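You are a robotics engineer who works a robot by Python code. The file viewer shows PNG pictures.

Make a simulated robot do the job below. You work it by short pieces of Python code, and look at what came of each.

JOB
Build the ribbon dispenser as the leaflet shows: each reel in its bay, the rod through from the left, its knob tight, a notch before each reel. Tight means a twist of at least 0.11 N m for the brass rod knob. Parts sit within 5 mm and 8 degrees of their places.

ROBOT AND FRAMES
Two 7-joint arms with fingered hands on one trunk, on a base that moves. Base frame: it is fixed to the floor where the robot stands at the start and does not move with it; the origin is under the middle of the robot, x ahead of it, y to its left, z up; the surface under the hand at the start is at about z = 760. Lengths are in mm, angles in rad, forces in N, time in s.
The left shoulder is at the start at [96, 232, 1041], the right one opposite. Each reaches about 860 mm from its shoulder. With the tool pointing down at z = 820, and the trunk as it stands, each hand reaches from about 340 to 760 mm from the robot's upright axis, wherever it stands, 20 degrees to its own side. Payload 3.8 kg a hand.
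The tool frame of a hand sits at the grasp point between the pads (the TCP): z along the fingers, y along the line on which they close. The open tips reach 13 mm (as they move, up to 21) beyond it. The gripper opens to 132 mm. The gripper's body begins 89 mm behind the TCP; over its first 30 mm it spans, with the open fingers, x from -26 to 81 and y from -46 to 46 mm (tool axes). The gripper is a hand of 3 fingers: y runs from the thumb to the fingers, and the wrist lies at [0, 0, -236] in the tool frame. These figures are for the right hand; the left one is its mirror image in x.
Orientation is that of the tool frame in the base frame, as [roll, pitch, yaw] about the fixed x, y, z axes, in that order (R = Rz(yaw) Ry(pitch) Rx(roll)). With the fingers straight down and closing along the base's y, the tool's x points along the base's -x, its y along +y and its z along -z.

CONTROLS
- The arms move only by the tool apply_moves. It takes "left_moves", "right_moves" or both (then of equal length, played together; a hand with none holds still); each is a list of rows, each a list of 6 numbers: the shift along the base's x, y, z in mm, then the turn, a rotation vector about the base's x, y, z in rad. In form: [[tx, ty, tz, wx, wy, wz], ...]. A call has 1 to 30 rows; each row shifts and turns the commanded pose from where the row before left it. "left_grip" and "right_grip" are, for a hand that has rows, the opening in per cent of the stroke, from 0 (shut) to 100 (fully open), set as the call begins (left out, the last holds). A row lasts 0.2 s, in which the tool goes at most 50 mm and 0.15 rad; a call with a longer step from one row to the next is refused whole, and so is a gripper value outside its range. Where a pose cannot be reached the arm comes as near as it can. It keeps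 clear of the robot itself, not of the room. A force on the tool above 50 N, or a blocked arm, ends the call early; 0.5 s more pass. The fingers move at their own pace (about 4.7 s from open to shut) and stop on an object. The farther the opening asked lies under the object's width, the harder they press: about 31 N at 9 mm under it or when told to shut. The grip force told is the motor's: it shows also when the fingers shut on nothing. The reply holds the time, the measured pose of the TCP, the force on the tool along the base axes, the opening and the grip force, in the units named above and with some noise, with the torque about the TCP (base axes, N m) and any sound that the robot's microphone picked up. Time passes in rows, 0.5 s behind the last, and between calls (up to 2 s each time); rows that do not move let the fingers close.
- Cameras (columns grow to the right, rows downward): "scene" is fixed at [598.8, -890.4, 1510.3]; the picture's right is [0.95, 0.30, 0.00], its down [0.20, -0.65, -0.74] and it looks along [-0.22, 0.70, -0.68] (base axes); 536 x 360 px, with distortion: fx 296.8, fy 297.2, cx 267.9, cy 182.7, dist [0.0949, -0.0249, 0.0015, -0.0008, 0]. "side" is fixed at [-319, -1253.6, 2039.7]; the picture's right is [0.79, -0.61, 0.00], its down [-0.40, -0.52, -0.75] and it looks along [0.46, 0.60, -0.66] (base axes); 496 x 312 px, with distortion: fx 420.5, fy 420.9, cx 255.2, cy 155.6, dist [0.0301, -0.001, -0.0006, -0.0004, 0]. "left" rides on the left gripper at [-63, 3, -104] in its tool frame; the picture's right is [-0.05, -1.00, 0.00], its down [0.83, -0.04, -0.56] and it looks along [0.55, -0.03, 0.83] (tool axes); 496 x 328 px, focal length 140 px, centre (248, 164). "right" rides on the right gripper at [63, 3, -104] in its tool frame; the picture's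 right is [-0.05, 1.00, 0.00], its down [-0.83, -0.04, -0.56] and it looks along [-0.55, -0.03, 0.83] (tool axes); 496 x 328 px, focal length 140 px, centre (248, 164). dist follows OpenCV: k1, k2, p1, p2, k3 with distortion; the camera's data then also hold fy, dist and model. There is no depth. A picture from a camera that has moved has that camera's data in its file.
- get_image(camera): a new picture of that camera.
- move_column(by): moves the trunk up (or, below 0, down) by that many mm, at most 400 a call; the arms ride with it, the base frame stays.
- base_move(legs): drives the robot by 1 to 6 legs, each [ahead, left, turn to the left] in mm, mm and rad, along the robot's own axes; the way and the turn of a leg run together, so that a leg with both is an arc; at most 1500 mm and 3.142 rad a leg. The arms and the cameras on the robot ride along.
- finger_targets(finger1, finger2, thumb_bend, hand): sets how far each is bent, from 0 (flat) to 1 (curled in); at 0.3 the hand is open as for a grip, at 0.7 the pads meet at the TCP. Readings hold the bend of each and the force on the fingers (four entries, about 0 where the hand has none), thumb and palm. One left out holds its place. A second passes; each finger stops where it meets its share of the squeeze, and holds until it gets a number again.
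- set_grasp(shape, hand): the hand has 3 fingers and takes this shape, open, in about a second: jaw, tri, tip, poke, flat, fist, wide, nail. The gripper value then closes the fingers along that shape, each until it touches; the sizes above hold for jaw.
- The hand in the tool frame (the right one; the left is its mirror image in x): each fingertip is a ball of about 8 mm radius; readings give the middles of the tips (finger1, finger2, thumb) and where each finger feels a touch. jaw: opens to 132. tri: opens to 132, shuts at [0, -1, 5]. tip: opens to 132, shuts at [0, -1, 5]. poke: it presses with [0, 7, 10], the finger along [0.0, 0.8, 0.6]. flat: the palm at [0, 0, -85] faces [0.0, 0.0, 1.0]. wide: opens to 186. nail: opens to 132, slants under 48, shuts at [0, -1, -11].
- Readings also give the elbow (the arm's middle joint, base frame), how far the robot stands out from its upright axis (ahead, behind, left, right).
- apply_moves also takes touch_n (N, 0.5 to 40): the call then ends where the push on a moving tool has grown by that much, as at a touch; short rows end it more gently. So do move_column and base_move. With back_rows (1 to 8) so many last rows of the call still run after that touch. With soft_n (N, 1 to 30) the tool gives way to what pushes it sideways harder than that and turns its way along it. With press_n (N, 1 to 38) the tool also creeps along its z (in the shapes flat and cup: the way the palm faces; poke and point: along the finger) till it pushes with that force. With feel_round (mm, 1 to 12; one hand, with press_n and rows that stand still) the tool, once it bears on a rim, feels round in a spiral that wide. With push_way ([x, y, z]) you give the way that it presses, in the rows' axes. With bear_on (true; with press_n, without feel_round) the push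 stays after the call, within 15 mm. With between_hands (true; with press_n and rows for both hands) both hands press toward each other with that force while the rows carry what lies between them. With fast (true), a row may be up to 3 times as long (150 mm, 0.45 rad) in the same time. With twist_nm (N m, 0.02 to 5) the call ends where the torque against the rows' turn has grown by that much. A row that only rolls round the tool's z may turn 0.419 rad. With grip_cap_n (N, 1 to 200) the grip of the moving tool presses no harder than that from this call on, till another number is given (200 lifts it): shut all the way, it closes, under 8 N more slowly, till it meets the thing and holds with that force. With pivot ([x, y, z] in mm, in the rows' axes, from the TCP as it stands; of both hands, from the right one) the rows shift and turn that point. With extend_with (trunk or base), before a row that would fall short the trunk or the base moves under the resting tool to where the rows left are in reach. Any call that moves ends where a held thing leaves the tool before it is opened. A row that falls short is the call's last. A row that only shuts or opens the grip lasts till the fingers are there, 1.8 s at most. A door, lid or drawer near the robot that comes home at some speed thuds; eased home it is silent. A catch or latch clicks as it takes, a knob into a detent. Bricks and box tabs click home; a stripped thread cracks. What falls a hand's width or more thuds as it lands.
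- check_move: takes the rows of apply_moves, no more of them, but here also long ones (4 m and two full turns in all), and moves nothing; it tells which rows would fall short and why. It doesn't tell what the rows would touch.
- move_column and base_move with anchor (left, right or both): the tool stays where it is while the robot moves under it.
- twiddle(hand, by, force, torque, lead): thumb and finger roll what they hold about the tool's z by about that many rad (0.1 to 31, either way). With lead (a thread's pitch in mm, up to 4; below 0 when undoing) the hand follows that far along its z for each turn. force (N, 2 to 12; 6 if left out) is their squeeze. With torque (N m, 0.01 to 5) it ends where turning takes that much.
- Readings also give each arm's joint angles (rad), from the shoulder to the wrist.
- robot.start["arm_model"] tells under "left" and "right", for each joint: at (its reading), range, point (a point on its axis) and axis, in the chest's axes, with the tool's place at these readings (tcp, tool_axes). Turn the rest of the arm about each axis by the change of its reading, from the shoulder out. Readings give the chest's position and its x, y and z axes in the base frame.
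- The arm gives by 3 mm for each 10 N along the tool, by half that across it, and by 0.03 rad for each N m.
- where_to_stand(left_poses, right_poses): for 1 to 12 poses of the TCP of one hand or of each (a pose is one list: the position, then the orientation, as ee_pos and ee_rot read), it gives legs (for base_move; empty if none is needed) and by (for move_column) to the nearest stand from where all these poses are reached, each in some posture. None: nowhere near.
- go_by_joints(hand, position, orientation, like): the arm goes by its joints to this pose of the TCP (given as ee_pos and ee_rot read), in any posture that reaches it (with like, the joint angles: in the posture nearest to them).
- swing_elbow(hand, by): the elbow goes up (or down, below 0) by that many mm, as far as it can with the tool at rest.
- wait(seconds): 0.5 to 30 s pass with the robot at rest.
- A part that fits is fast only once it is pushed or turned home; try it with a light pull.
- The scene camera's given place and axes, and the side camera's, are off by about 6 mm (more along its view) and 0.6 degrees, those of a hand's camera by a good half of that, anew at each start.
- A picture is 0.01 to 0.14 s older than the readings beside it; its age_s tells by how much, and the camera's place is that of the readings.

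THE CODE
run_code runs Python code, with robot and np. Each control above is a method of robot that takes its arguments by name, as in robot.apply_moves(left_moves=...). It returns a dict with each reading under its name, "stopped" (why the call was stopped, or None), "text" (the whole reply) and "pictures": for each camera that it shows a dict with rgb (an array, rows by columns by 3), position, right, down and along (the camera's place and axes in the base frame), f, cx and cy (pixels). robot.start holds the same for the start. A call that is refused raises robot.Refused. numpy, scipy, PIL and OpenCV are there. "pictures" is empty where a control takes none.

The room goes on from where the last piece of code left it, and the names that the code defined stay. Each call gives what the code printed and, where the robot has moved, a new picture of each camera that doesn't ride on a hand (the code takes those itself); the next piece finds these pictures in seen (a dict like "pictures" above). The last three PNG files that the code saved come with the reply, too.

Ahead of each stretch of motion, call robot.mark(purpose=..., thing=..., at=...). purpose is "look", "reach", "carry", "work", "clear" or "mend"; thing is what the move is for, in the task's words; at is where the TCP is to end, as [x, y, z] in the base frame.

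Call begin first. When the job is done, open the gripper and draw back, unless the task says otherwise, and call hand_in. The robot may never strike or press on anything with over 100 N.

Request:
begin()

```text
The code runs in /workdir/runs/start0.
time: 0.0
left_ee_pos: [371.8, -4.5, 1076.1]
left_ee_rot: [3.141, -0.001, -3.14]
left_wrist_force: [-0.7, -0.2, 0.3]
left_wrist_torque: [-0.02, 0.0, 0.0]
left_width: 131.9
left_grasp_force: 0.0
left_shape: jaw
left_bend: [0.3, 0.3, 0.3]
left_finger forces: [0.0, 0.0, 0.0, 0.1, 0.1, 0.0]
left_fingertips: [[-11.7, 74.5, 4.7], [12.1, 74.3, 4.2], [-0.3, -74.3, 4.3]]
left_joint angles: [2.443, 0.714, -0.922, 1.707, -1.07, 1.993, 0.162]
left_elbow: [385.9, 264.4, 1177.9]
right_ee_pos: [297.7, -323.5, 1051.3]
right_ee_rot: [3.142, 0.0, -3.141]
right_wrist_force: [-1.0, -0.1, -0.2]
right_wrist_torque: [-0.03, -0.02, 0.01]
right_width: 132.0
right_grasp_force: 0.1
right_shape: jaw
right_bend: [0.3, 0.3, 0.3]
right_finger forces: [0.1, 0.0, 0.0, 0.0, 0.0, 0.0]
right_fingertips: [[12.5, 74.0, 4.8], [-11.9, 74.1, 5.5], [0.9, -74.0, 4.0]]
right_joint angles: [0.85, 1.944, 0.531, 2.126, 2.358, -2.011, -0.552]
right_elbow: [140.9, -531.0, 1143.4]
trunk travel left (down, up): [-329.0, 153.0]
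robot x, y, heading: [1.1, 1.2, -0.002]
stands out: [459.0, 282.0, 327.0, 605.0]
chest position: [50.0, 0.5, 1029.0]
chest axes: [[0.8602, 0.0, -0.51], [0.0, 1.0, 0.0], [0.51, 0.0, 0.8602]]
at 0 s; pictures: scene, side
```

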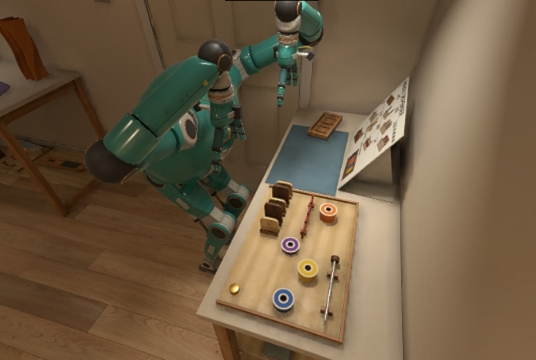

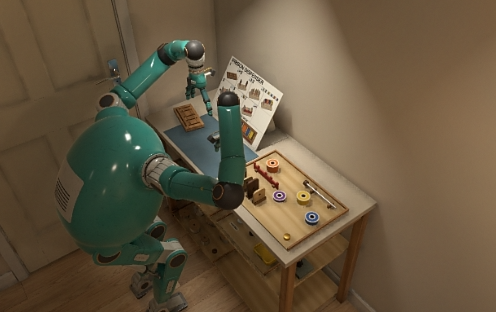

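```python
from PIL import Image
import cv2, os
print(robot.start.keys())
def save(p,name,s=3,crop=None):
    im=Image.fromarray(np.asarray(p['rgb'] if isinstance(p,dict) else p).astype(np.uint8))
    if crop: im=im.crop(crop)
    im=im.resize((int(im.width*s),int(im.height*s)),Image.LANCZOS)
    im.save(name)
P={}
for c in ['scene','side','left','right']:
    r=robot.get_image(camera=c)
    P[c]=r['pictures'][c]
    print(c,{k:v for k,v in P[c].items() if k!='rgb'})
save(P['scene'],'a.png');save(P['left'],'b.png');save(P['right'],'c.png')
print(robot.start['arm_model'])
```

```text
dict_keys(['stopped', 'text', 'time', 'left_ee_pos', 'left_ee_rot', 'left_wrist_force', 'left_wrist_torque', 'left_width', 'left_grasp_force', 'left_shape', 'left_bend', 'left_finger forces', 'left_fingertips', 'left_joint angles', 'left_elbow', 'right_ee_pos', 'right_ee_rot', 'right_wrist_force', 'right_wrist_torque', 'right_width', 'right_grasp_force', 'right_shape', 'right_bend', 'right_finger forces', 'right_fingertips', 'right_joint angles', 'right_elbow', 'trunk travel left (down, up)', 'robot x, y, heading', 'stands out', 'chest position', 'chest axes', 'pictures', 'arm_model'])
scene {'position': array([ 598.8, -890.4, 1510.3]), 'right': array([0.9534, 0.3016, 0.    ]), 'down': array([ 0.2044, -0.6461, -0.7353]), 'along': array([-0.2218,  0.7011, -0.6777]), 'f': 296.8, 'cx': 267.9, 'cy': 182.7, 'fy': 297.2, 'dist': array([ 0.0949, -0.0249,  0.0015, -0.0008,  0.    ]), 'model': 'radial', 'age_s': 0.082}
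side {'position': array([ -319. , -1253.6,  2039.7]), 'right': array([ 0.7889, -0.6145,  0.    ]), 'down': array([-0.4034, -0.5179, -0.7543]), 'along': array([ 0.4636,  0.5951, -0.6565]), 'f': 420.5, 'cx': 255.2, 'cy': 155.6, 'fy': 420.9, 'dist': array([ 0.0301, -0.001 , -0.0006, -0.0004,  0.    ]), 'model': 'radial', 'age_s': 0.091}
left {'position': array([ 4.3530e+02, -8.0000e-01,  1.1795e+03]), 'right': array([ 5.320e-02, -9.986e-01,  3.000e-04]), 'down': array([-0.8308, -0.0441,  0.5549]), 'along': array([-0.5541, -0.0297, -0.8319]), 'f': 140.1, 'cx': 248.0, 'cy': 164.0, 'age_s': 0.105}
right {'position': array([ 234.9, -318.6, 1153.3]), 'right': array([ 0.0525,  0.9986, -0.0015]), 'down': array([ 0.8309, -0.0429,  0.5547]), 'along': array([ 0.5539, -0.0304, -0.832 ]), 'f': 140.1, 'cx': 248.0, 'cy': 164.0, 'age_s': 0.086}
{'left': {'at': [2.44346, 0.71297, -0.92206, 1.70693, -1.06971, 1.99334, 0.16144], 'range': [[-1.15192, 2.96706], [-0.40143, 2.56563], [-2.56563, 2.56563], [0.03491, 2.51327], [-2.86234, 2.86234], [-2.00713, 2.00713], [-3.00197, 3.00197]], 'point': [[20.0, 173.9, 0.0], [33.1, 232.3, 34.4], [90.1, 249.3, 110.7], [215.3, 262.9, 300.3], [199.7, 178.8, 351.5], [131.9, -3.4, 407.9], [160.0, -3.4, 360.6]], 'axis': [[0.0, -0.9553, -0.2955], [-0.766, -0.19, 0.6141], [-0.5888, -0.1761, -0.7889], [0.7663, -0.4322, -0.4754], [0.3348, 0.9001, -0.2787], [0.8491, -0.1599, 0.5035], [-0.51, 0.0005, 0.8602]], 'slides': [False, False, False, False, False, False, False], 'tcp': [252.4, -3.5, 204.6], 'tool_axes': [[-0.8602, -0.0009, -0.51], [-0.0005, 1.0, -0.0008], [0.51, -0.0005, -0.8602]]}, 'right': {'at': [0.84945, 1.9443, 0.53075, 2.12529, 2.35846, -2.0101, -0.551], 'range': [[-1.15192, 2.96706], [-0.40143, 2.56563], [-2.56563, 2.56563], [0.03491, 2.51327], [-2.86234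, 2.86234], [-2.00713, 2.00713], [-3.00197, 3.00197]], 'point': [[20.0, -173.9, 0.0], [35.3, -240.9, 6.6], [30.0, -331.6, 39.6], [23.2, -533.8, 144.0], [42.9, -478.9, 224.9], [81.6, -322.9, 347.9], [109.7, -322.9, 300.6]], 'axis': [[0.0, -0.9553, 0.2955], [-0.6604, -0.2219, -0.7174], [-0.0552, -0.9384, 0.3411], [-0.9801, 0.1161, 0.1608], [0.191, 0.7708, 0.6078], [0.7323, -0.5242, 0.4346], [0.5103, 0.0, -0.86]], 'slides': [False, False, False, False, False, False, False], 'tcp': [202.2, -322.9, 144.6], 'tool_axes': [[-0.86, 0.0007, -0.5103], [0.0006, 1.0, 0.0004], [0.5103, 0.0, -0.86]]}}
at 0 s; pictures: a.png, b.png, c.png
```

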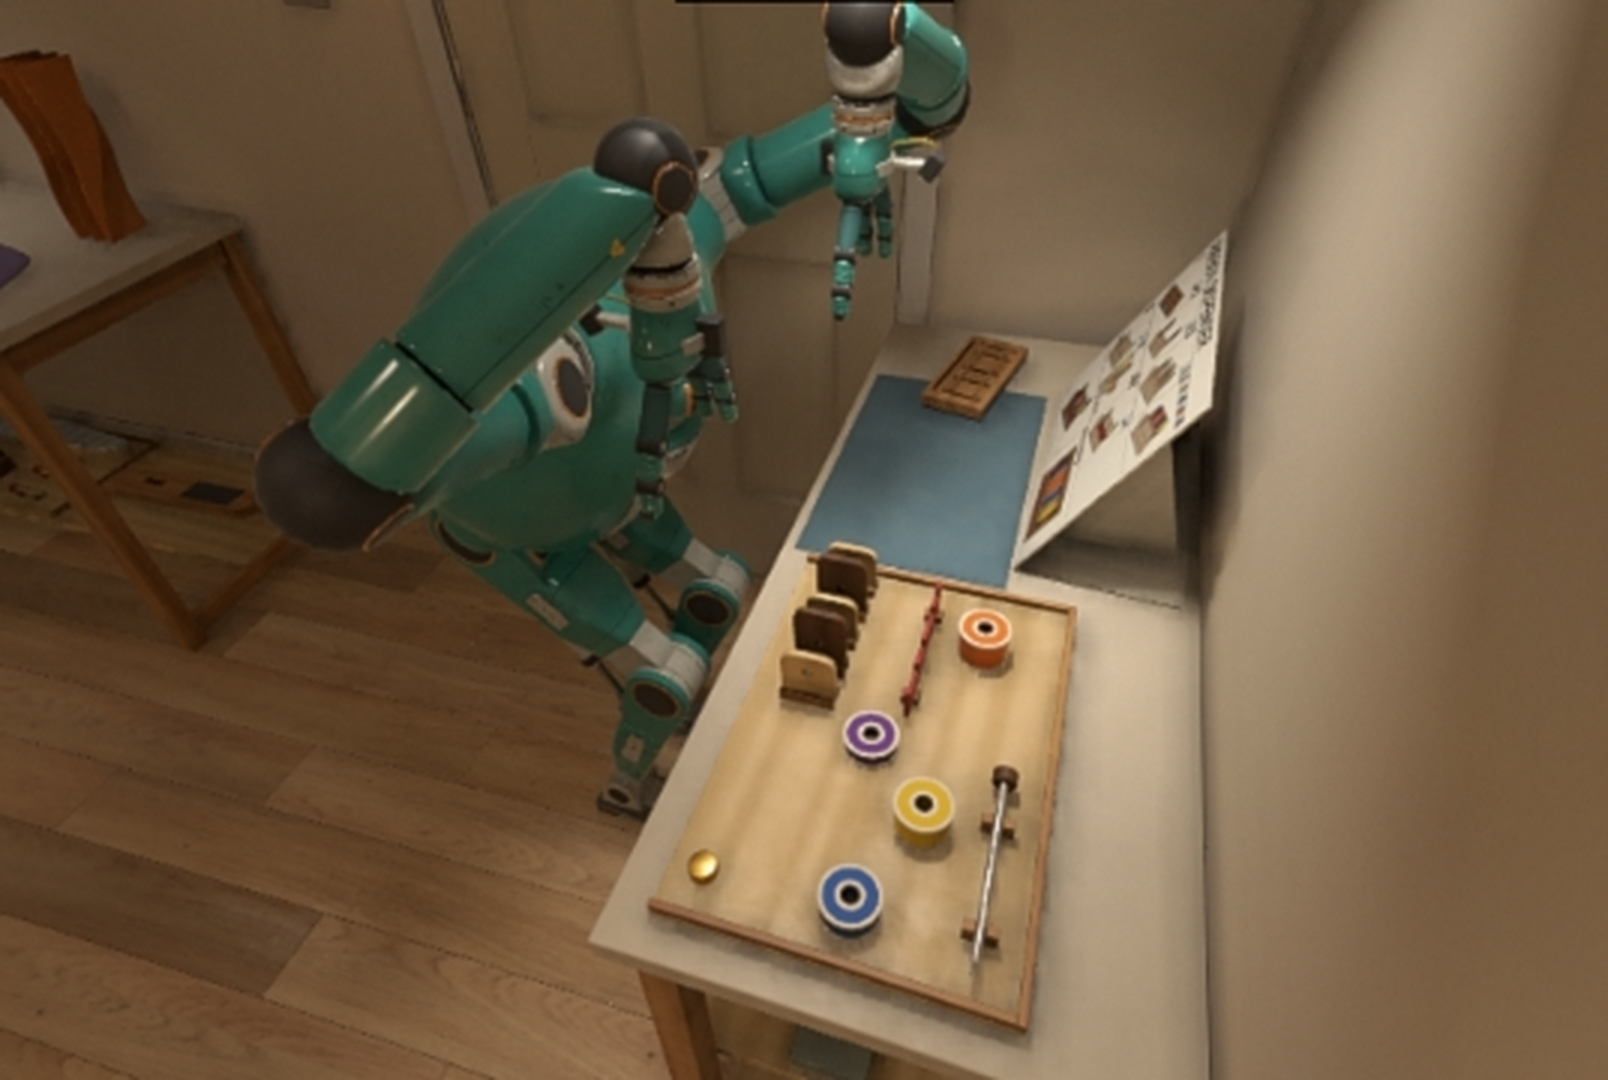

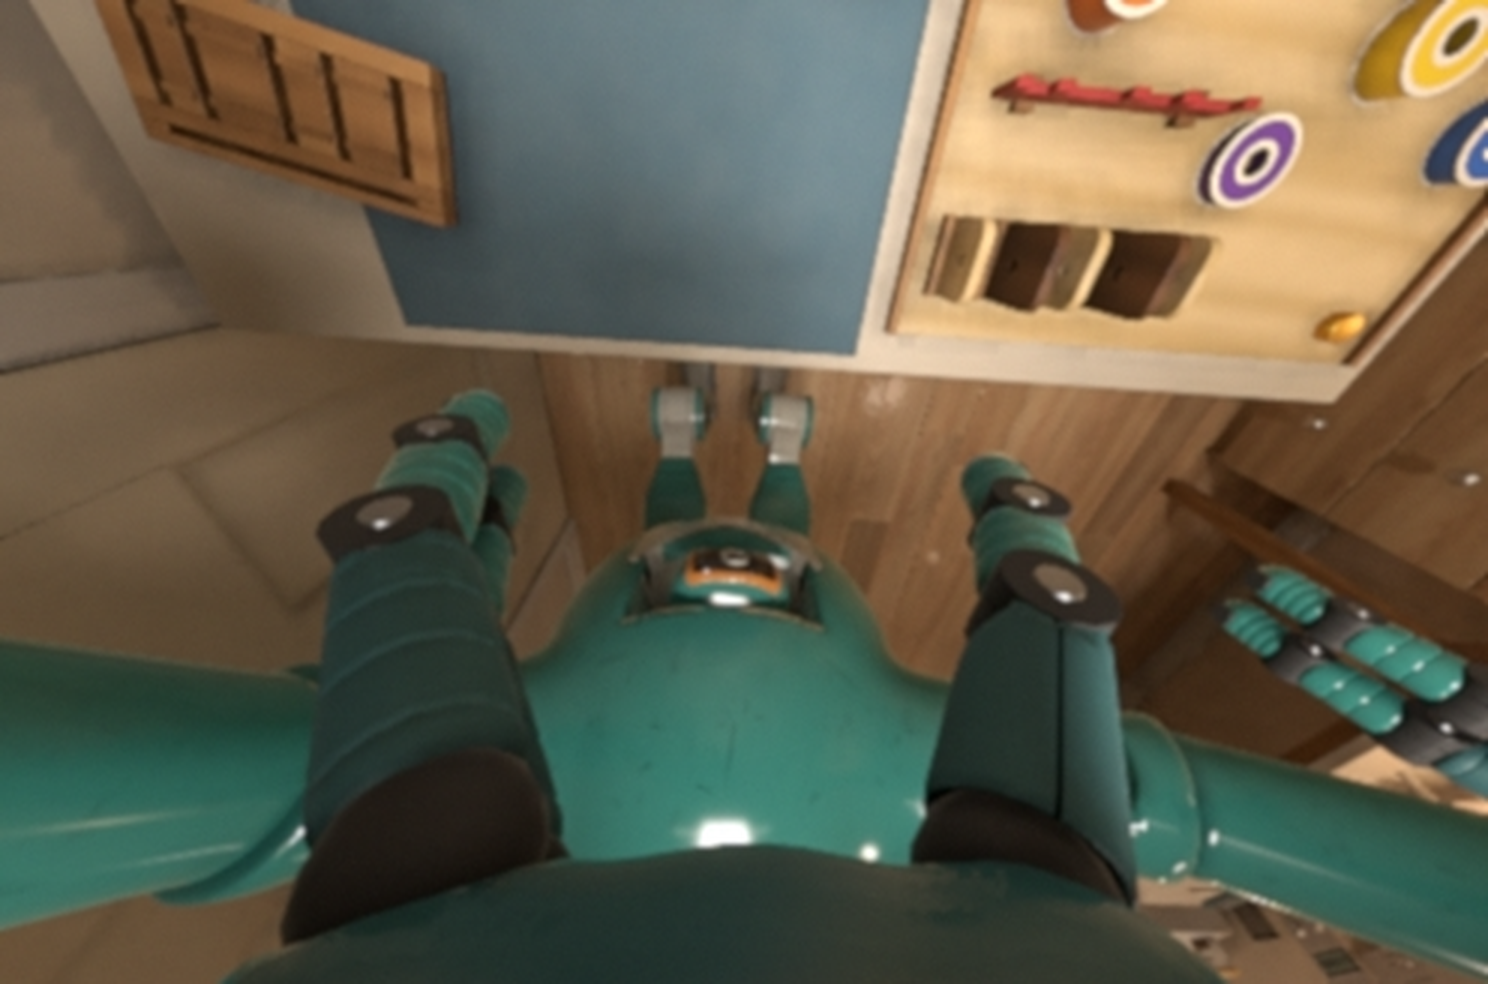

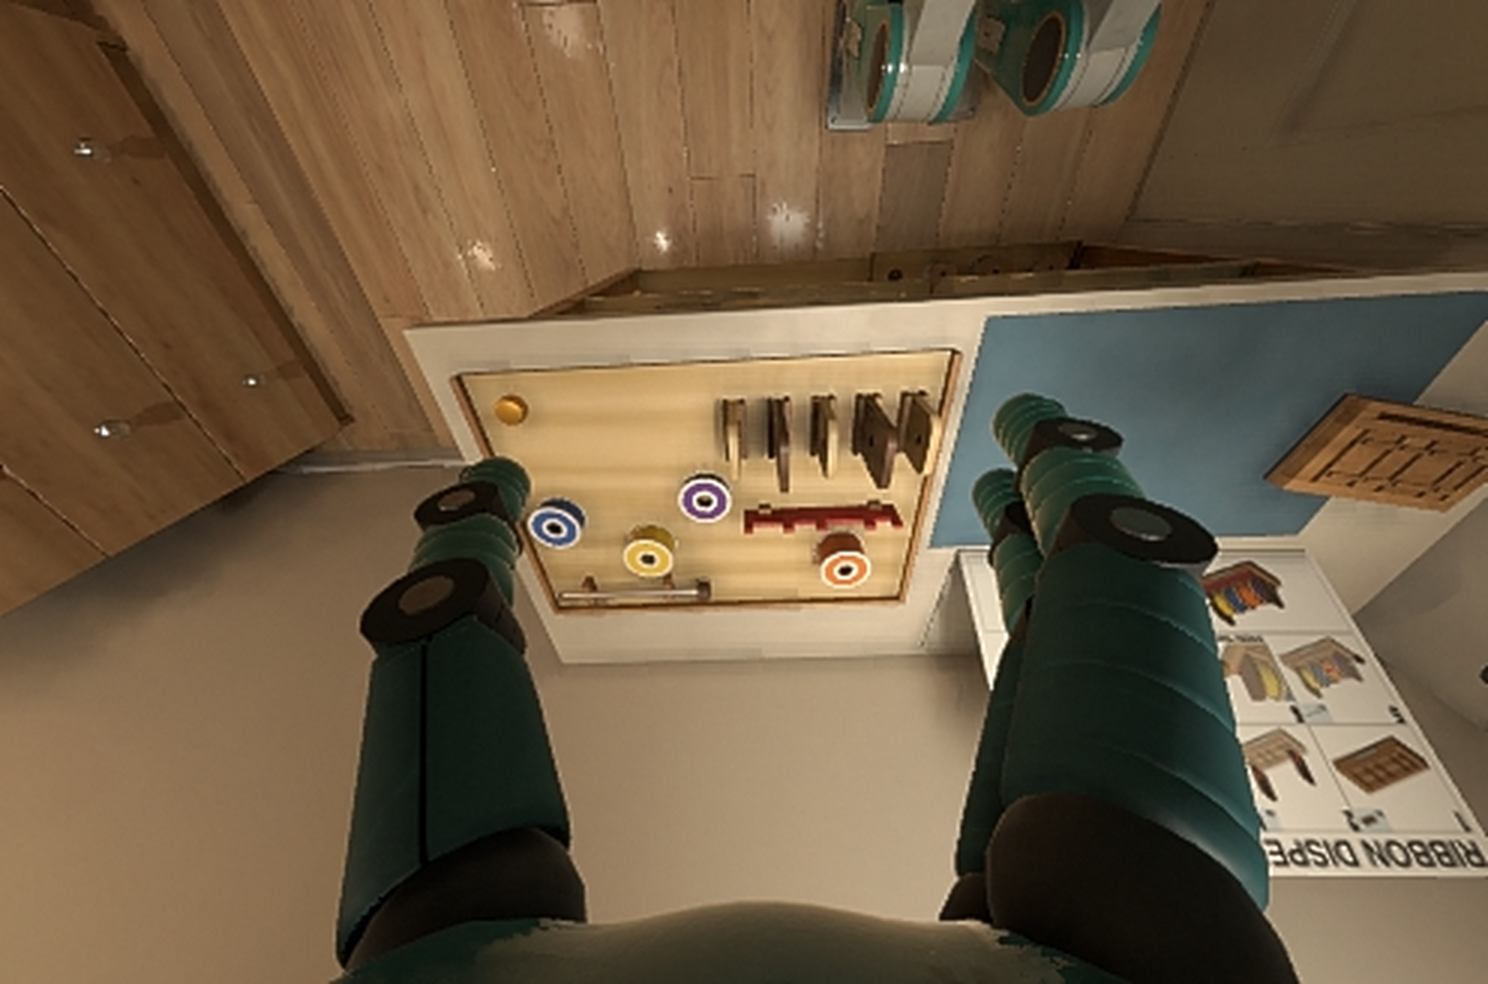

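```python
from scipy.spatial.transform import Rotation as Rot
def avgimg(c,n=8):
    ps=[robot.get_image(camera=c)['pictures'][c] for i in range(n)]
    p=dict(ps[-1]); p['rgb']=np.mean([q['rgb'].astype(float) for q in ps],0)
    for k in ['position','right','down','along']:
        p[k]=np.mean([q[k] for q in ps],0)
    return p
def K(p): return np.array([[p['f'],0,p['cx']],[0,p.get('fy',p['f']),p['cy']],[0,0,1.]])
def RC(p): return np.array([p['right'],p['down'],p['along']],float)
def ray(p,u,v):
    d=p.get('dist',None)
    if d is not None:
        x,y=cv2.undistortPoints(np.array([[[u,v]]],float),K(p),np.array(d,float))[0,0]
    else:
        x=(u-p['cx'])/p['f']; y=(v-p['cy'])/p['f']
    r=RC(p).T@np.array([x,y,1.]); return r/np.linalg.norm(r)
def onz(p,u,v,z):
    r=ray(p,u,v); o=np.array(p['position']); return o+r*(z-o[2])/r[2]
def proj(p,X):
    X=np.atleast_2d(np.array(X,float)); c=(X-np.array(p['position']))@RC(p).T
    x=c[:,0]/c[:,2]; y=c[:,1]/c[:,2]
    d=p.get('dist',None)
    if d is not None:
        r2=x*x+y*y; k=1+d[0]*r2+d[1]*r2*r2
        x,y=x*k+2*d[2]*x*y+d[3]*(r2+2*x*x), y*k+d[2]*(r2+2*y*y)+2*d[3]*x*y
    return np.stack([p['f']*x+p['cx'],p.get('fy',p['f'])*y+p['cy']],1)
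def tri(obs):
    A=np.zeros((3,3));b=np.zeros(3)
    for p,u,v in obs:
        r=ray(p,u,v);M=np.eye(3)-np.outer(r,r);A+=M;b+=M@np.array(p['position'])
    X=np.linalg.solve(A,b)
    return X,[np.round(proj(p,X)[0]-[u,v],1) for p,u,v in obs]
np.set_printoptions(precision=3,suppress=True)
P0={c:avgimg(c,8) for c in ['scene','side','left','right']}
save(P0['side'],'a.png',8,(160,40,360,190))
save(P0['scene'],'b.png',7,(205,170,375,350))
save(P0['scene'],'c.png',8,(260,70,420,200))
print(robot.get_image(camera='left')['text'][:300])
```

```text
taken
at 0 s; pictures: a.png, b.png, c.png
```

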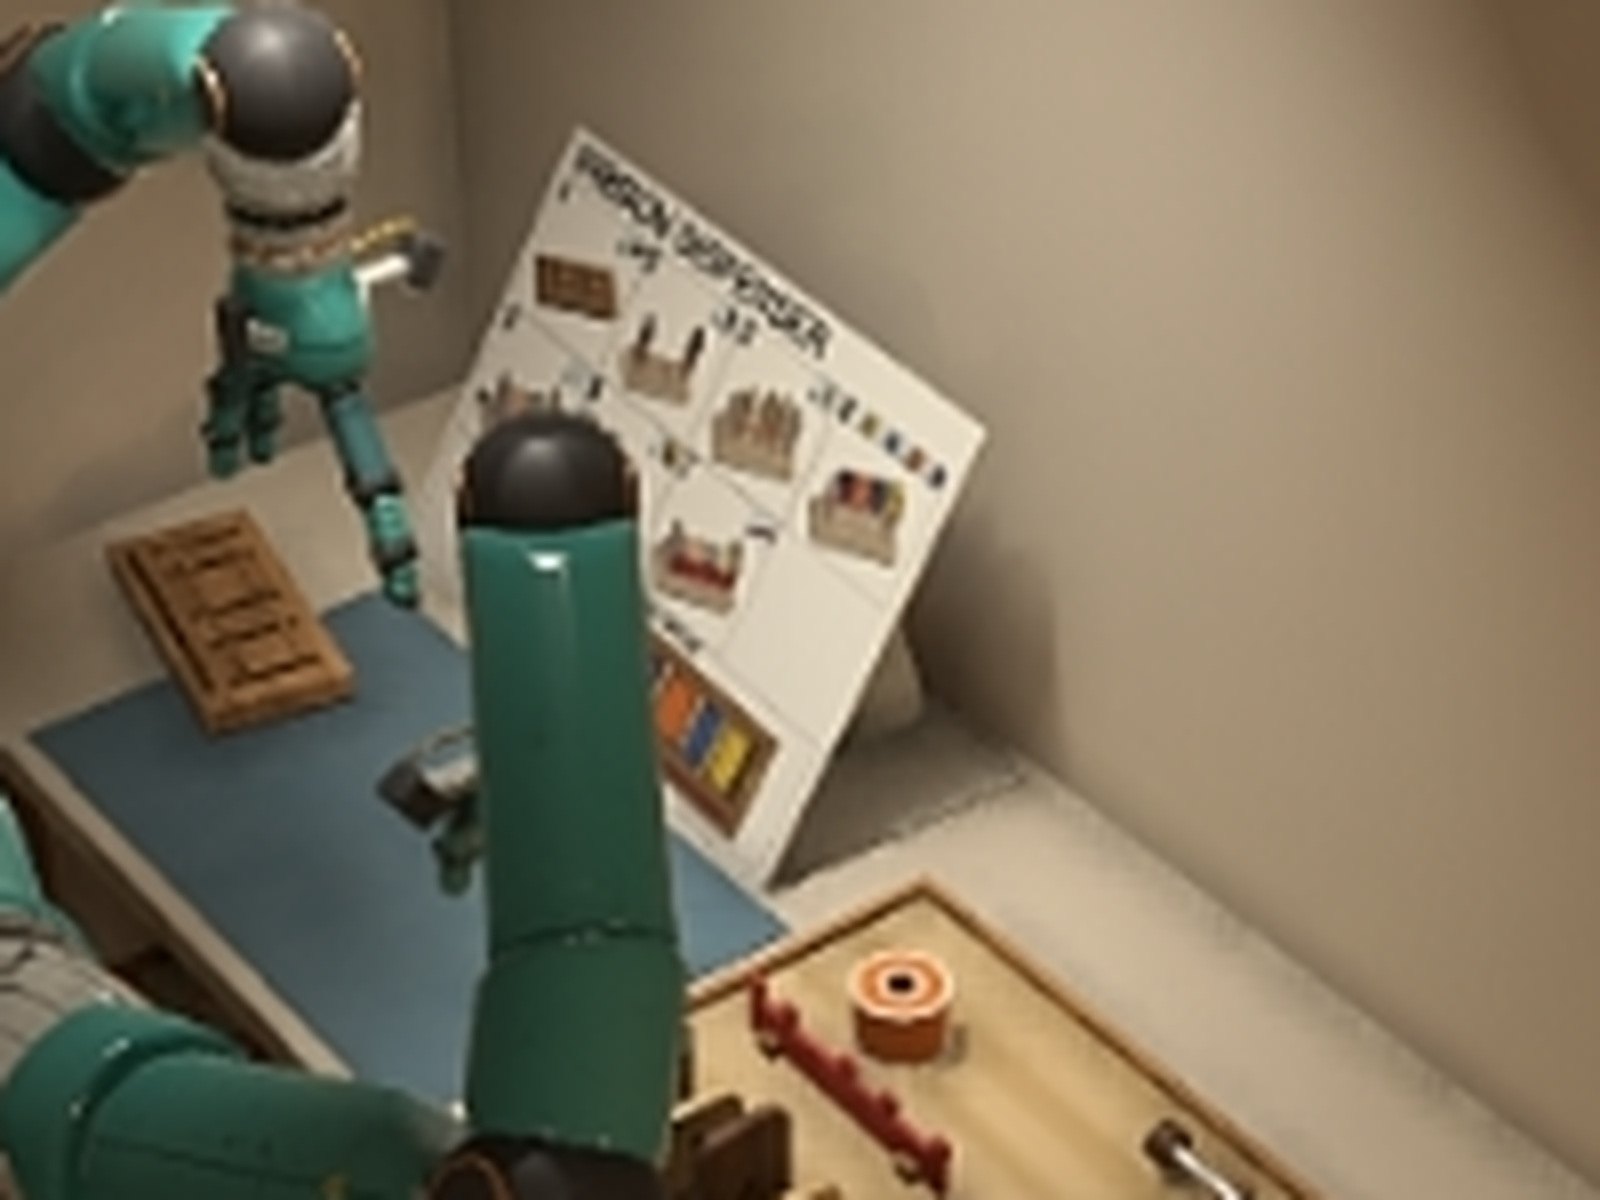

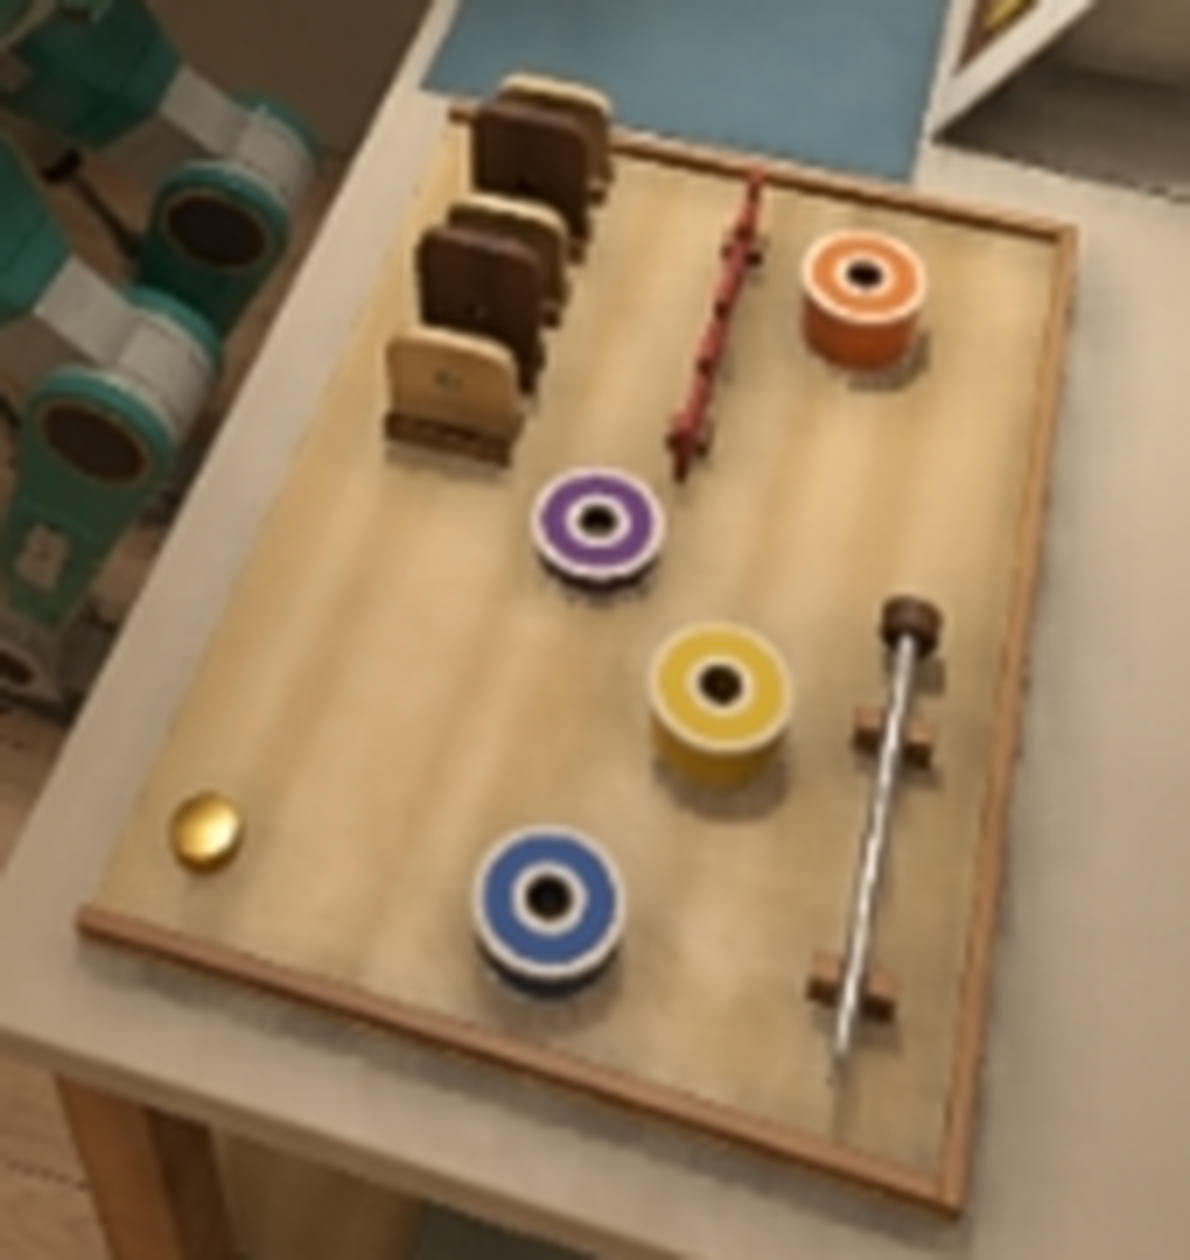

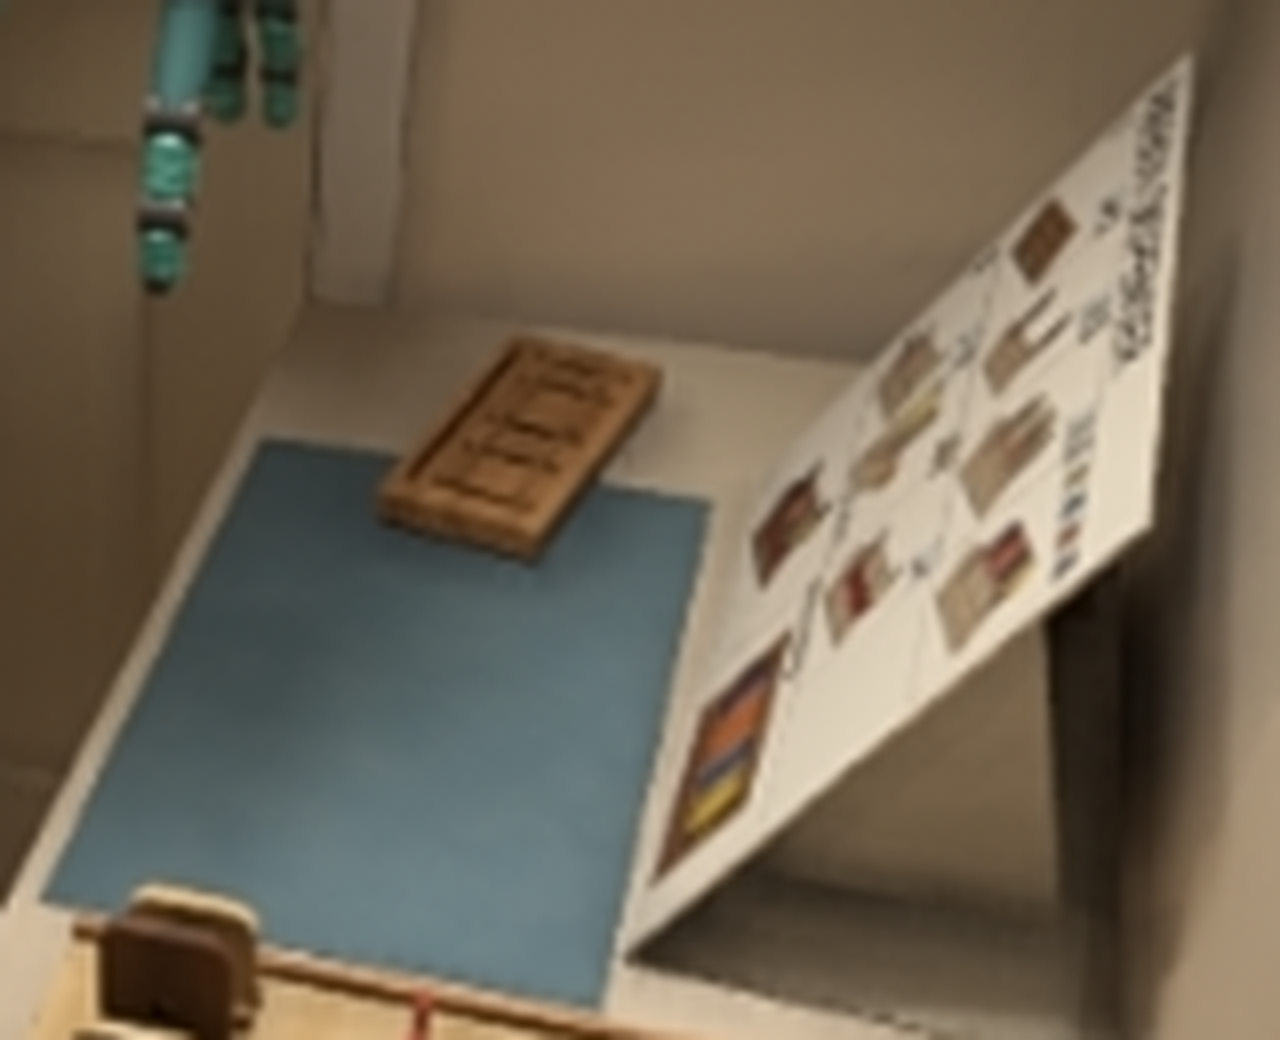

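```python
S,D,L,Rr=P0['scene'],P0['side'],P0['left'],P0['right']
def cs(u,v): return (S,260+u/8-.5,70+v/8-.5)
def cb(u,v): return (S,205+u/7-.5,170+v/7-.5)
def cd(u,v): return (D,160+u/8-.5,40+v/8-.5)
def cl(u,v): return (L,u/3-.5,v/3-.5)
def cr(u,v): return (Rr,u/3-.5,v/3-.5)
for n,o in dict(leafTL=[cs(1192,52),cd(578,125)],leafTR=[cs(1152,528),cd(988,428)],leafBR=[cs(625,958),cd(768,888)],
 baseFR=[cs(378,492),cd(212,715),cl(445,225),cr(1352,395)],baseBR=[cs(535,532),cd(352,672),cl(440,68),cr(1280,490)],baseFL=[cs(512,335),cd(105,545),cl(150,135)],baseBL=[cs(662,366),cd(242,508)],
 orange=[cb(864,275),cd(902,985),cr(845,570)],purple=[cb(598,520),cl(1255,161),cr(705,500)],yellow=[cb(720,685),cl(1463,37),cr(648,559)],blue=[cb(549,898),cr(554,527)],knob=[cb(207,828),cl(1345,326),cr(510,410)],
 rodhead=[cb(911,622),cr(703,592)],rodtip=[cb(838,1070),cr(560,597)],
 matFR=[cs(42,897),cl(855,354),cr(987,317)],matFL=[cs(262,440),cl(407,325),cd(30,738)],matBR=[cs(602,1005),cr(930,547),cd(788,930)],matBL=[cs(712,503),cr(1300,535)]).items():
    print(n,*tri(o))
save(P0['right'],'a.png',8,(140,100,340,220))
save(P0['left'],'b.png',8,(290,0,496,130))
save(P0['left'],'c.png',10,(20,0,170,90))
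```

```text
leafTL [ 768.074  333.436 1030.932] [array([ 0.6, -0.8]), array([-0. ,  0.6])]
leafTR [ 749.24   -82.044 1027.122] [array([ 0.4, -0.6]), array([0. , 0.5])]
leafBR [605.171 -70.559 762.243] [array([ 0.2, -0.5]), array([0.1, 0.4])]
baseFR [416.335 245.263 777.114] [array([-1.2, -0.2]), array([-0.4,  2.1]), array([-2.2, -1. ]), array([0.4, 3.8])]
baseBR [506.247 215.318 790.31 ] [array([-1.5, -0.7]), array([0.7, 1.4]), array([-5.1, -1.5]), array([-2.1,  1.6])]
baseFL [461.221 444.392 778.006] [array([-0.1, -0.7]), array([0.7, 1.5]), array([-4.2, -1.2])]
baseBL [555.316 434.002 778.318] [array([ 0.4, -0.8]), array([0.1, 0.7])]
orange [ 584.93  -218.585  801.415] [array([-0.9,  0.3]), array([0.5, 0.6]), array([1.2, 1. ])]
purple [ 493.273 -374.793  782.229] [array([-3.4,  0.4]), array([ 0.6, -3.3]), array([0.5, 1.3])]
yellow [ 558.441 -445.804  799.063] [array([-3.8,  0.4]), array([ 2.4, -5.2]), array([0.4, 1. ])]
blue [ 519.94  -541.929  787.401] [array([-3.1,  1.5]), array([1.9, 1.8])]
knob [ 384.684 -547.173  777.42 ] [array([-4.8, -0.1]), array([ 0.9, -2.2]), array([2., 2.])]
rodhead [ 630.01  -388.909  786.845] [array([-1.7,  1.5]), array([1.1, 1.3])]
rodtip [ 628.463 -568.565  788.58 ] [array([-2.6,  1.6]), array([1.3, 1.4])]
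matFR [ 329.124 -110.988  757.627] [array([-2.7, -0.3]), array([-1.1, -1.3]), array([-1. ,  2.8])]
matFL [334.124 318.509 758.331] [array([-0.7, -1.2]), array([-1.7, -1.6]), array([0.6, 1.3])]
matBR [ 597.243 -101.789  754.365] [array([-0.7,  0.5]), array([1.4, 0.9]), array([0.4, 0.6])]
matBL [599.66  342.925 747.371] [array([ 0.1, -0.8]), array([-1.4, -0.5])]
at 0 s; pictures: a.png, b.png, c.png
```

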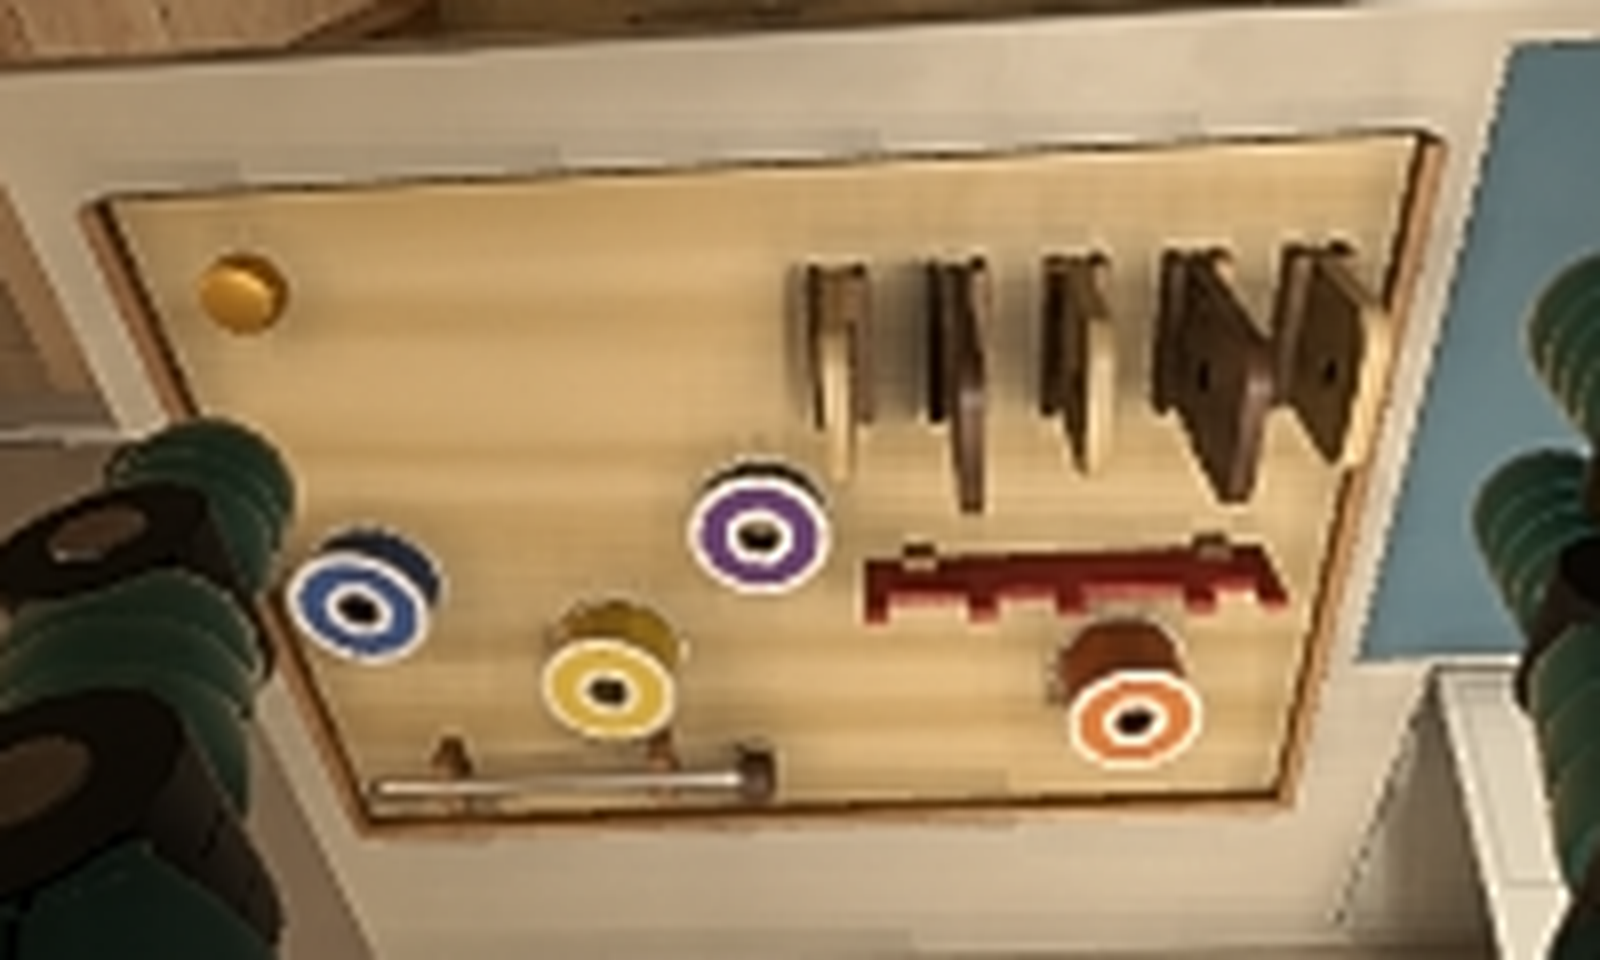

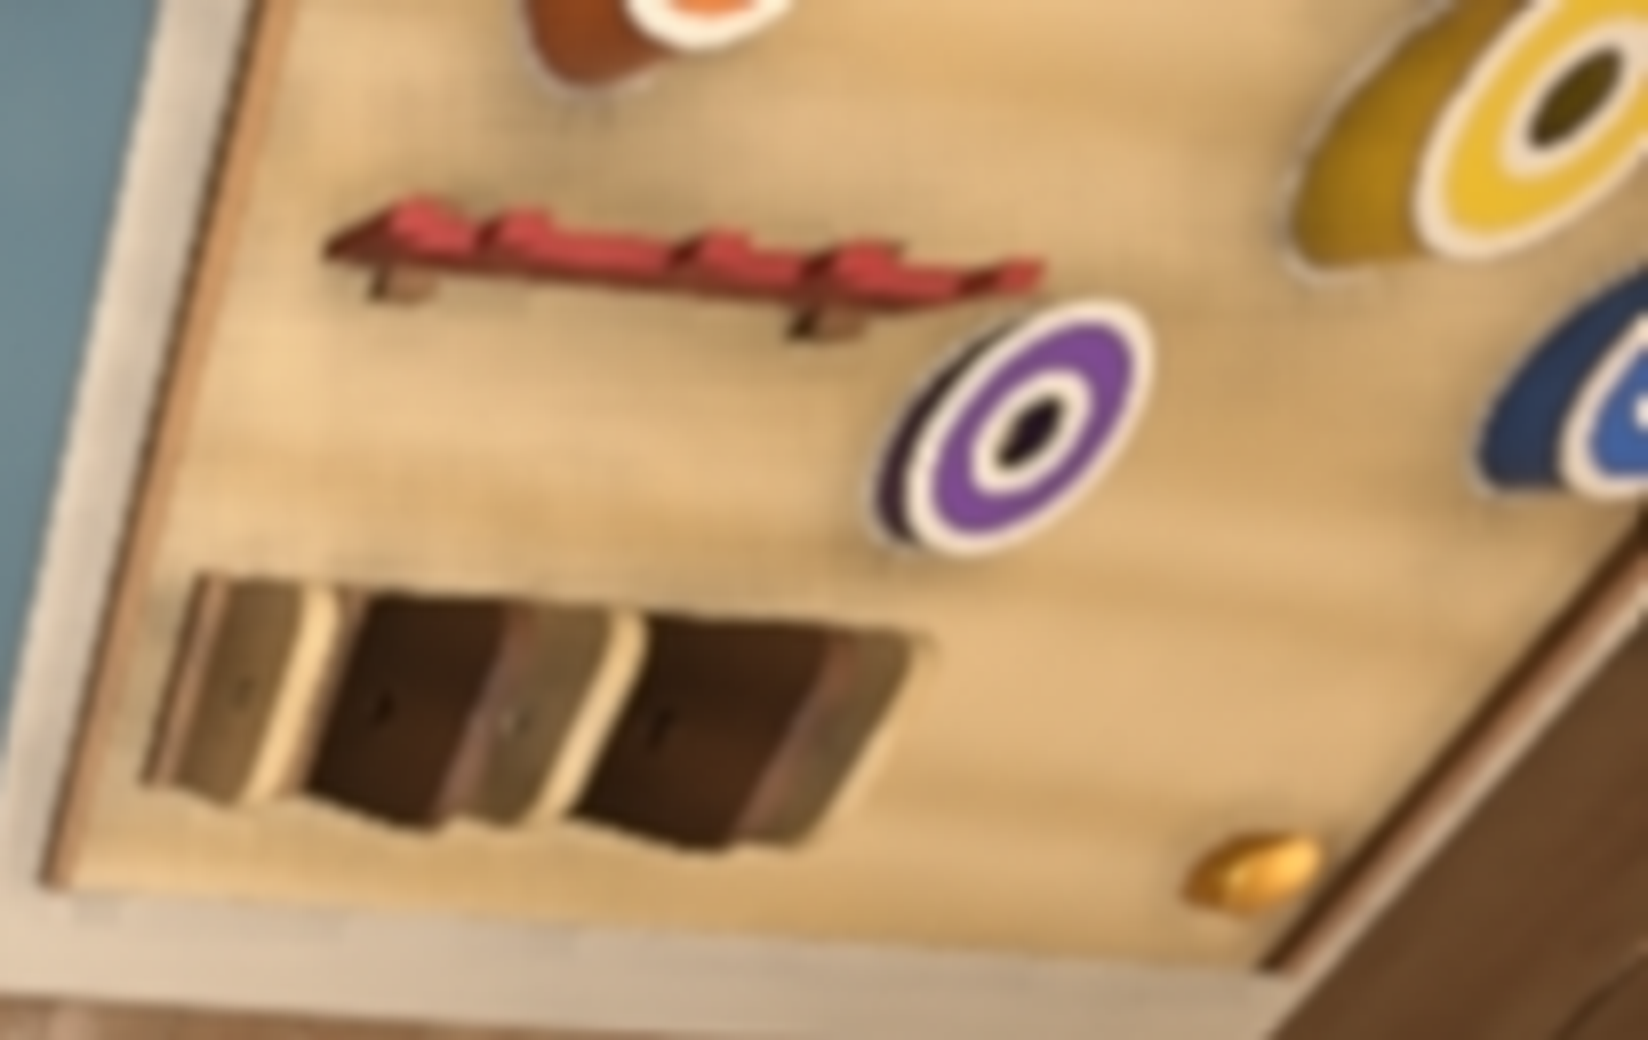

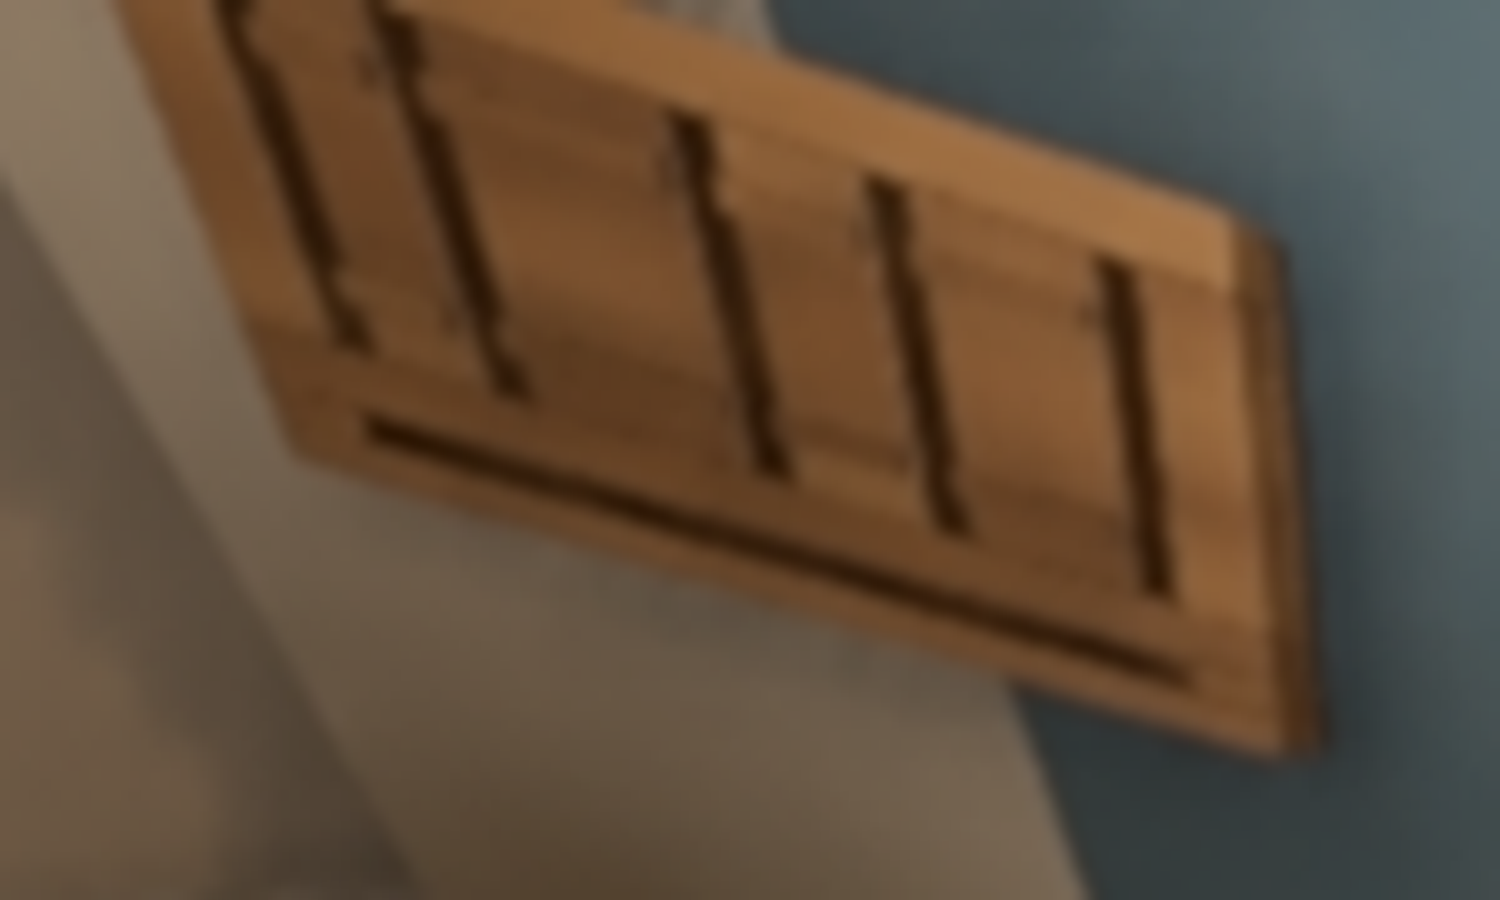

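```python
from scipy.spatial.transform import Slerp
from scipy.ndimage import gaussian_filter1d
ST={'r':robot.start}
def Rz(a): return Rot.from_euler('z',a,degrees=True)
def Ry(a): return Rot.from_euler('y',a,degrees=True)
def Rx(a): return Rot.from_euler('x',a,degrees=True)
DOWN=Rot.from_matrix(np.diag([-1.,1,-1]))
def meas(h,r=None):
    r=r or ST['r']; return np.array(r[h+'_ee_pos'],float),Rot.from_euler('xyz',r[h+'_ee_rot'])
CMD={h:meas(h) for h in ['left','right']}
def plan(p0,R0,wps,n=None,v=40,w=0.12,blend=0.06):
    ps=[np.array(p0,float)]+[np.array(a[0],float) for a in wps]; Rs=[R0]
    for a in wps: Rs.append(a[1] if a[1] is not None else Rs[-1])
    d=[max(np.linalg.norm(ps[i+1]-ps[i])/v,(Rs[i+1]*Rs[i].inv()).magnitude()/w,1e-3) for i in range(len(wps))]
    T=np.r_[0,np.cumsum(d)]; tot=T[-1]; T/=tot
    if n is None: n=max(1,int(np.ceil(tot*1.25)))
    N=401; s=np.linspace(0,1,N)
    Pp=np.stack([np.interp(s,T,[p[k] for p in ps]) for k in range(3)],1)
    Q=Slerp(T,Rot.concatenate(Rs))(np.clip(s,0,T[-1])).as_quat()
    for i in range(1,N):
        if Q[i]@Q[i-1]<0: Q[i]*=-1
    A=np.c_[Pp,Q]
    if len(wps)>1 and blend>0:
        E=np.r_[2*A[0]-A[:0:-1],A,2*A[-1]-A[-2::-1]]
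        A=gaussian_filter1d(E,blend*N,axis=0)[N-1:2*N-1]
    t=(np.arange(n)+.5)/n; vel=np.minimum(1,np.minimum(t,1-t)/0.2); u=np.r_[0,np.cumsum(vel)]/vel.sum()
    B=np.stack([np.interp(u,s,A[:,k]) for k in range(7)],1)
    RR=Rot.from_quat(B[:,3:])
    return [list(map(float,np.r_[B[i+1,:3]-B[i,:3],(RR[i+1]*RR[i].inv()).as_rotvec()])) for i in range(n)]
def plans(left=None,right=None,n=None,**k):
    W={h:w for h,w in (('left',left),('right',right)) if w is not None}
    if n is None: n=max(len(plan(*CMD[h],W[h],**k)) for h in W)
    return {h+'_moves':plan(*CMD[h],W[h],n=n,**k) for h in W}
def show(r,hs=('left','right')):
    print('t',r.get('time'),'stopped:',r['stopped'])
    for h in hs:
        print(' ',h,r[h+'_ee_pos'],r[h+'_ee_rot'],'F',r[h+'_wrist_force'],'T',r[h+'_wrist_torque'],'w',r[h+'_width'],'g',r[h+'_grasp_force'],'ff',r[h+'_finger forces'])
    std=set(robot.start.keys())
    for l in r['text'].split('\n'):
        if l.split(':')[0] not in std: print('  >',l)
def run(rows,quiet=False,**kw):
    n=len(next(iter(rows.values()))); hs=[k.split('_')[0] for k in rows]
    for i in range(0,n,30):
        part={k:v[i:i+30] for k,v in rows.items()}
        r=robot.apply_moves(**part,**kw); ST['r']=r
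        for h in hs:
            p,R=CMD[h]
            for row in part[h+'_moves']:
                p=p+np.array(row[:3]); R=Rot.from_rotvec(row[3:])*R
            CMD[h]=(p,R)
            if r['stopped'] or any(k in kw for k in('press_n','soft_n','pivot')) or np.linalg.norm(meas(h)[0]-p)>8: CMD[h]=meas(h)
        if r['stopped']: break
    if not quiet: show(r,hs)
    return r
def go(left=None,right=None,n=None,v=40,w=0.12,blend=0.06,**kw):
    return run(plans(left,right,n,v=v,w=w,blend=blend),**kw)
def chk(left=None,right=None,**k):
    rows=plans(left,right,**k)
    if len(next(iter(rows.values())))>30: rows=plans(left,right,n=30,**k)
    print(robot.check_move(**rows)['text'])
CAMOFF={'right':np.array([63,3,-104.]),'left':np.array([-63,3,-104.])}
Rl=Rz(77.3)*DOWN
R1=Ry(-40)*DOWN; c1=np.array([500,128,995.]); p1=c1-R1.apply(CAMOFF['right']); print(p1)
chk(left=[([480,335,930],Rl)],right=[(p1,R1)])
R2=Ry(-72)*DOWN; c2=np.array([520,128,995.]); p2=c2-R2.apply(CAMOFF['right']); print(p2)
chk(left=[([480,335,930],Rl)],right=[(p2,R2)])
```

```text
[615.111 125.    955.827]
right hand would fall short: row 9, 10, 11, 12, 13, 14, 15, 16, 17, 18 (row 9: joint 2 at its end (1 is at the shoulder); short by 23.0 mm and 0.035 rad; another posture of the arm reaches the last pose; with extend_with the robot looks for a place from which the rows are in reach)
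left fingertips at the last pose, as now bent (base frame): [[411.0, 364.0, 925.0], [405.0, 341.0, 925.0], [553.0, 320.0, 926.0]]
right fingertips at the last pose, as now bent (base frame): [[610.0, 199.0, 943.0], [629.0, 199.0, 959.0], [619.0, 50.0, 952.0]]
[ 638.378  125.    1022.779]
right hand would fall short: row 9, 10, 11, 12, 13, 14, 15, 16, 17, 18 (row 9: joint 2 at its end (1 is at the shoulder); short by 9.0 mm and 0.017 rad; the last pose is in reach with the trunk moved by 50.0 mm; with extend_with the robot looks for a place from which the rows are in reach)
left fingertips at the last pose, as now bent (base frame): [[411.0, 364.0, 925.0], [405.0, 341.0, 925.0], [553.0, 320.0, 926.0]]
right fingertips at the last pose, as now bent (base frame): [[640.0, 199.0, 1008.0], [647.0, 199.0, 1031.0], [643.0, 50.0, 1020.0]]
at 0 s; pictures: scene, side
```

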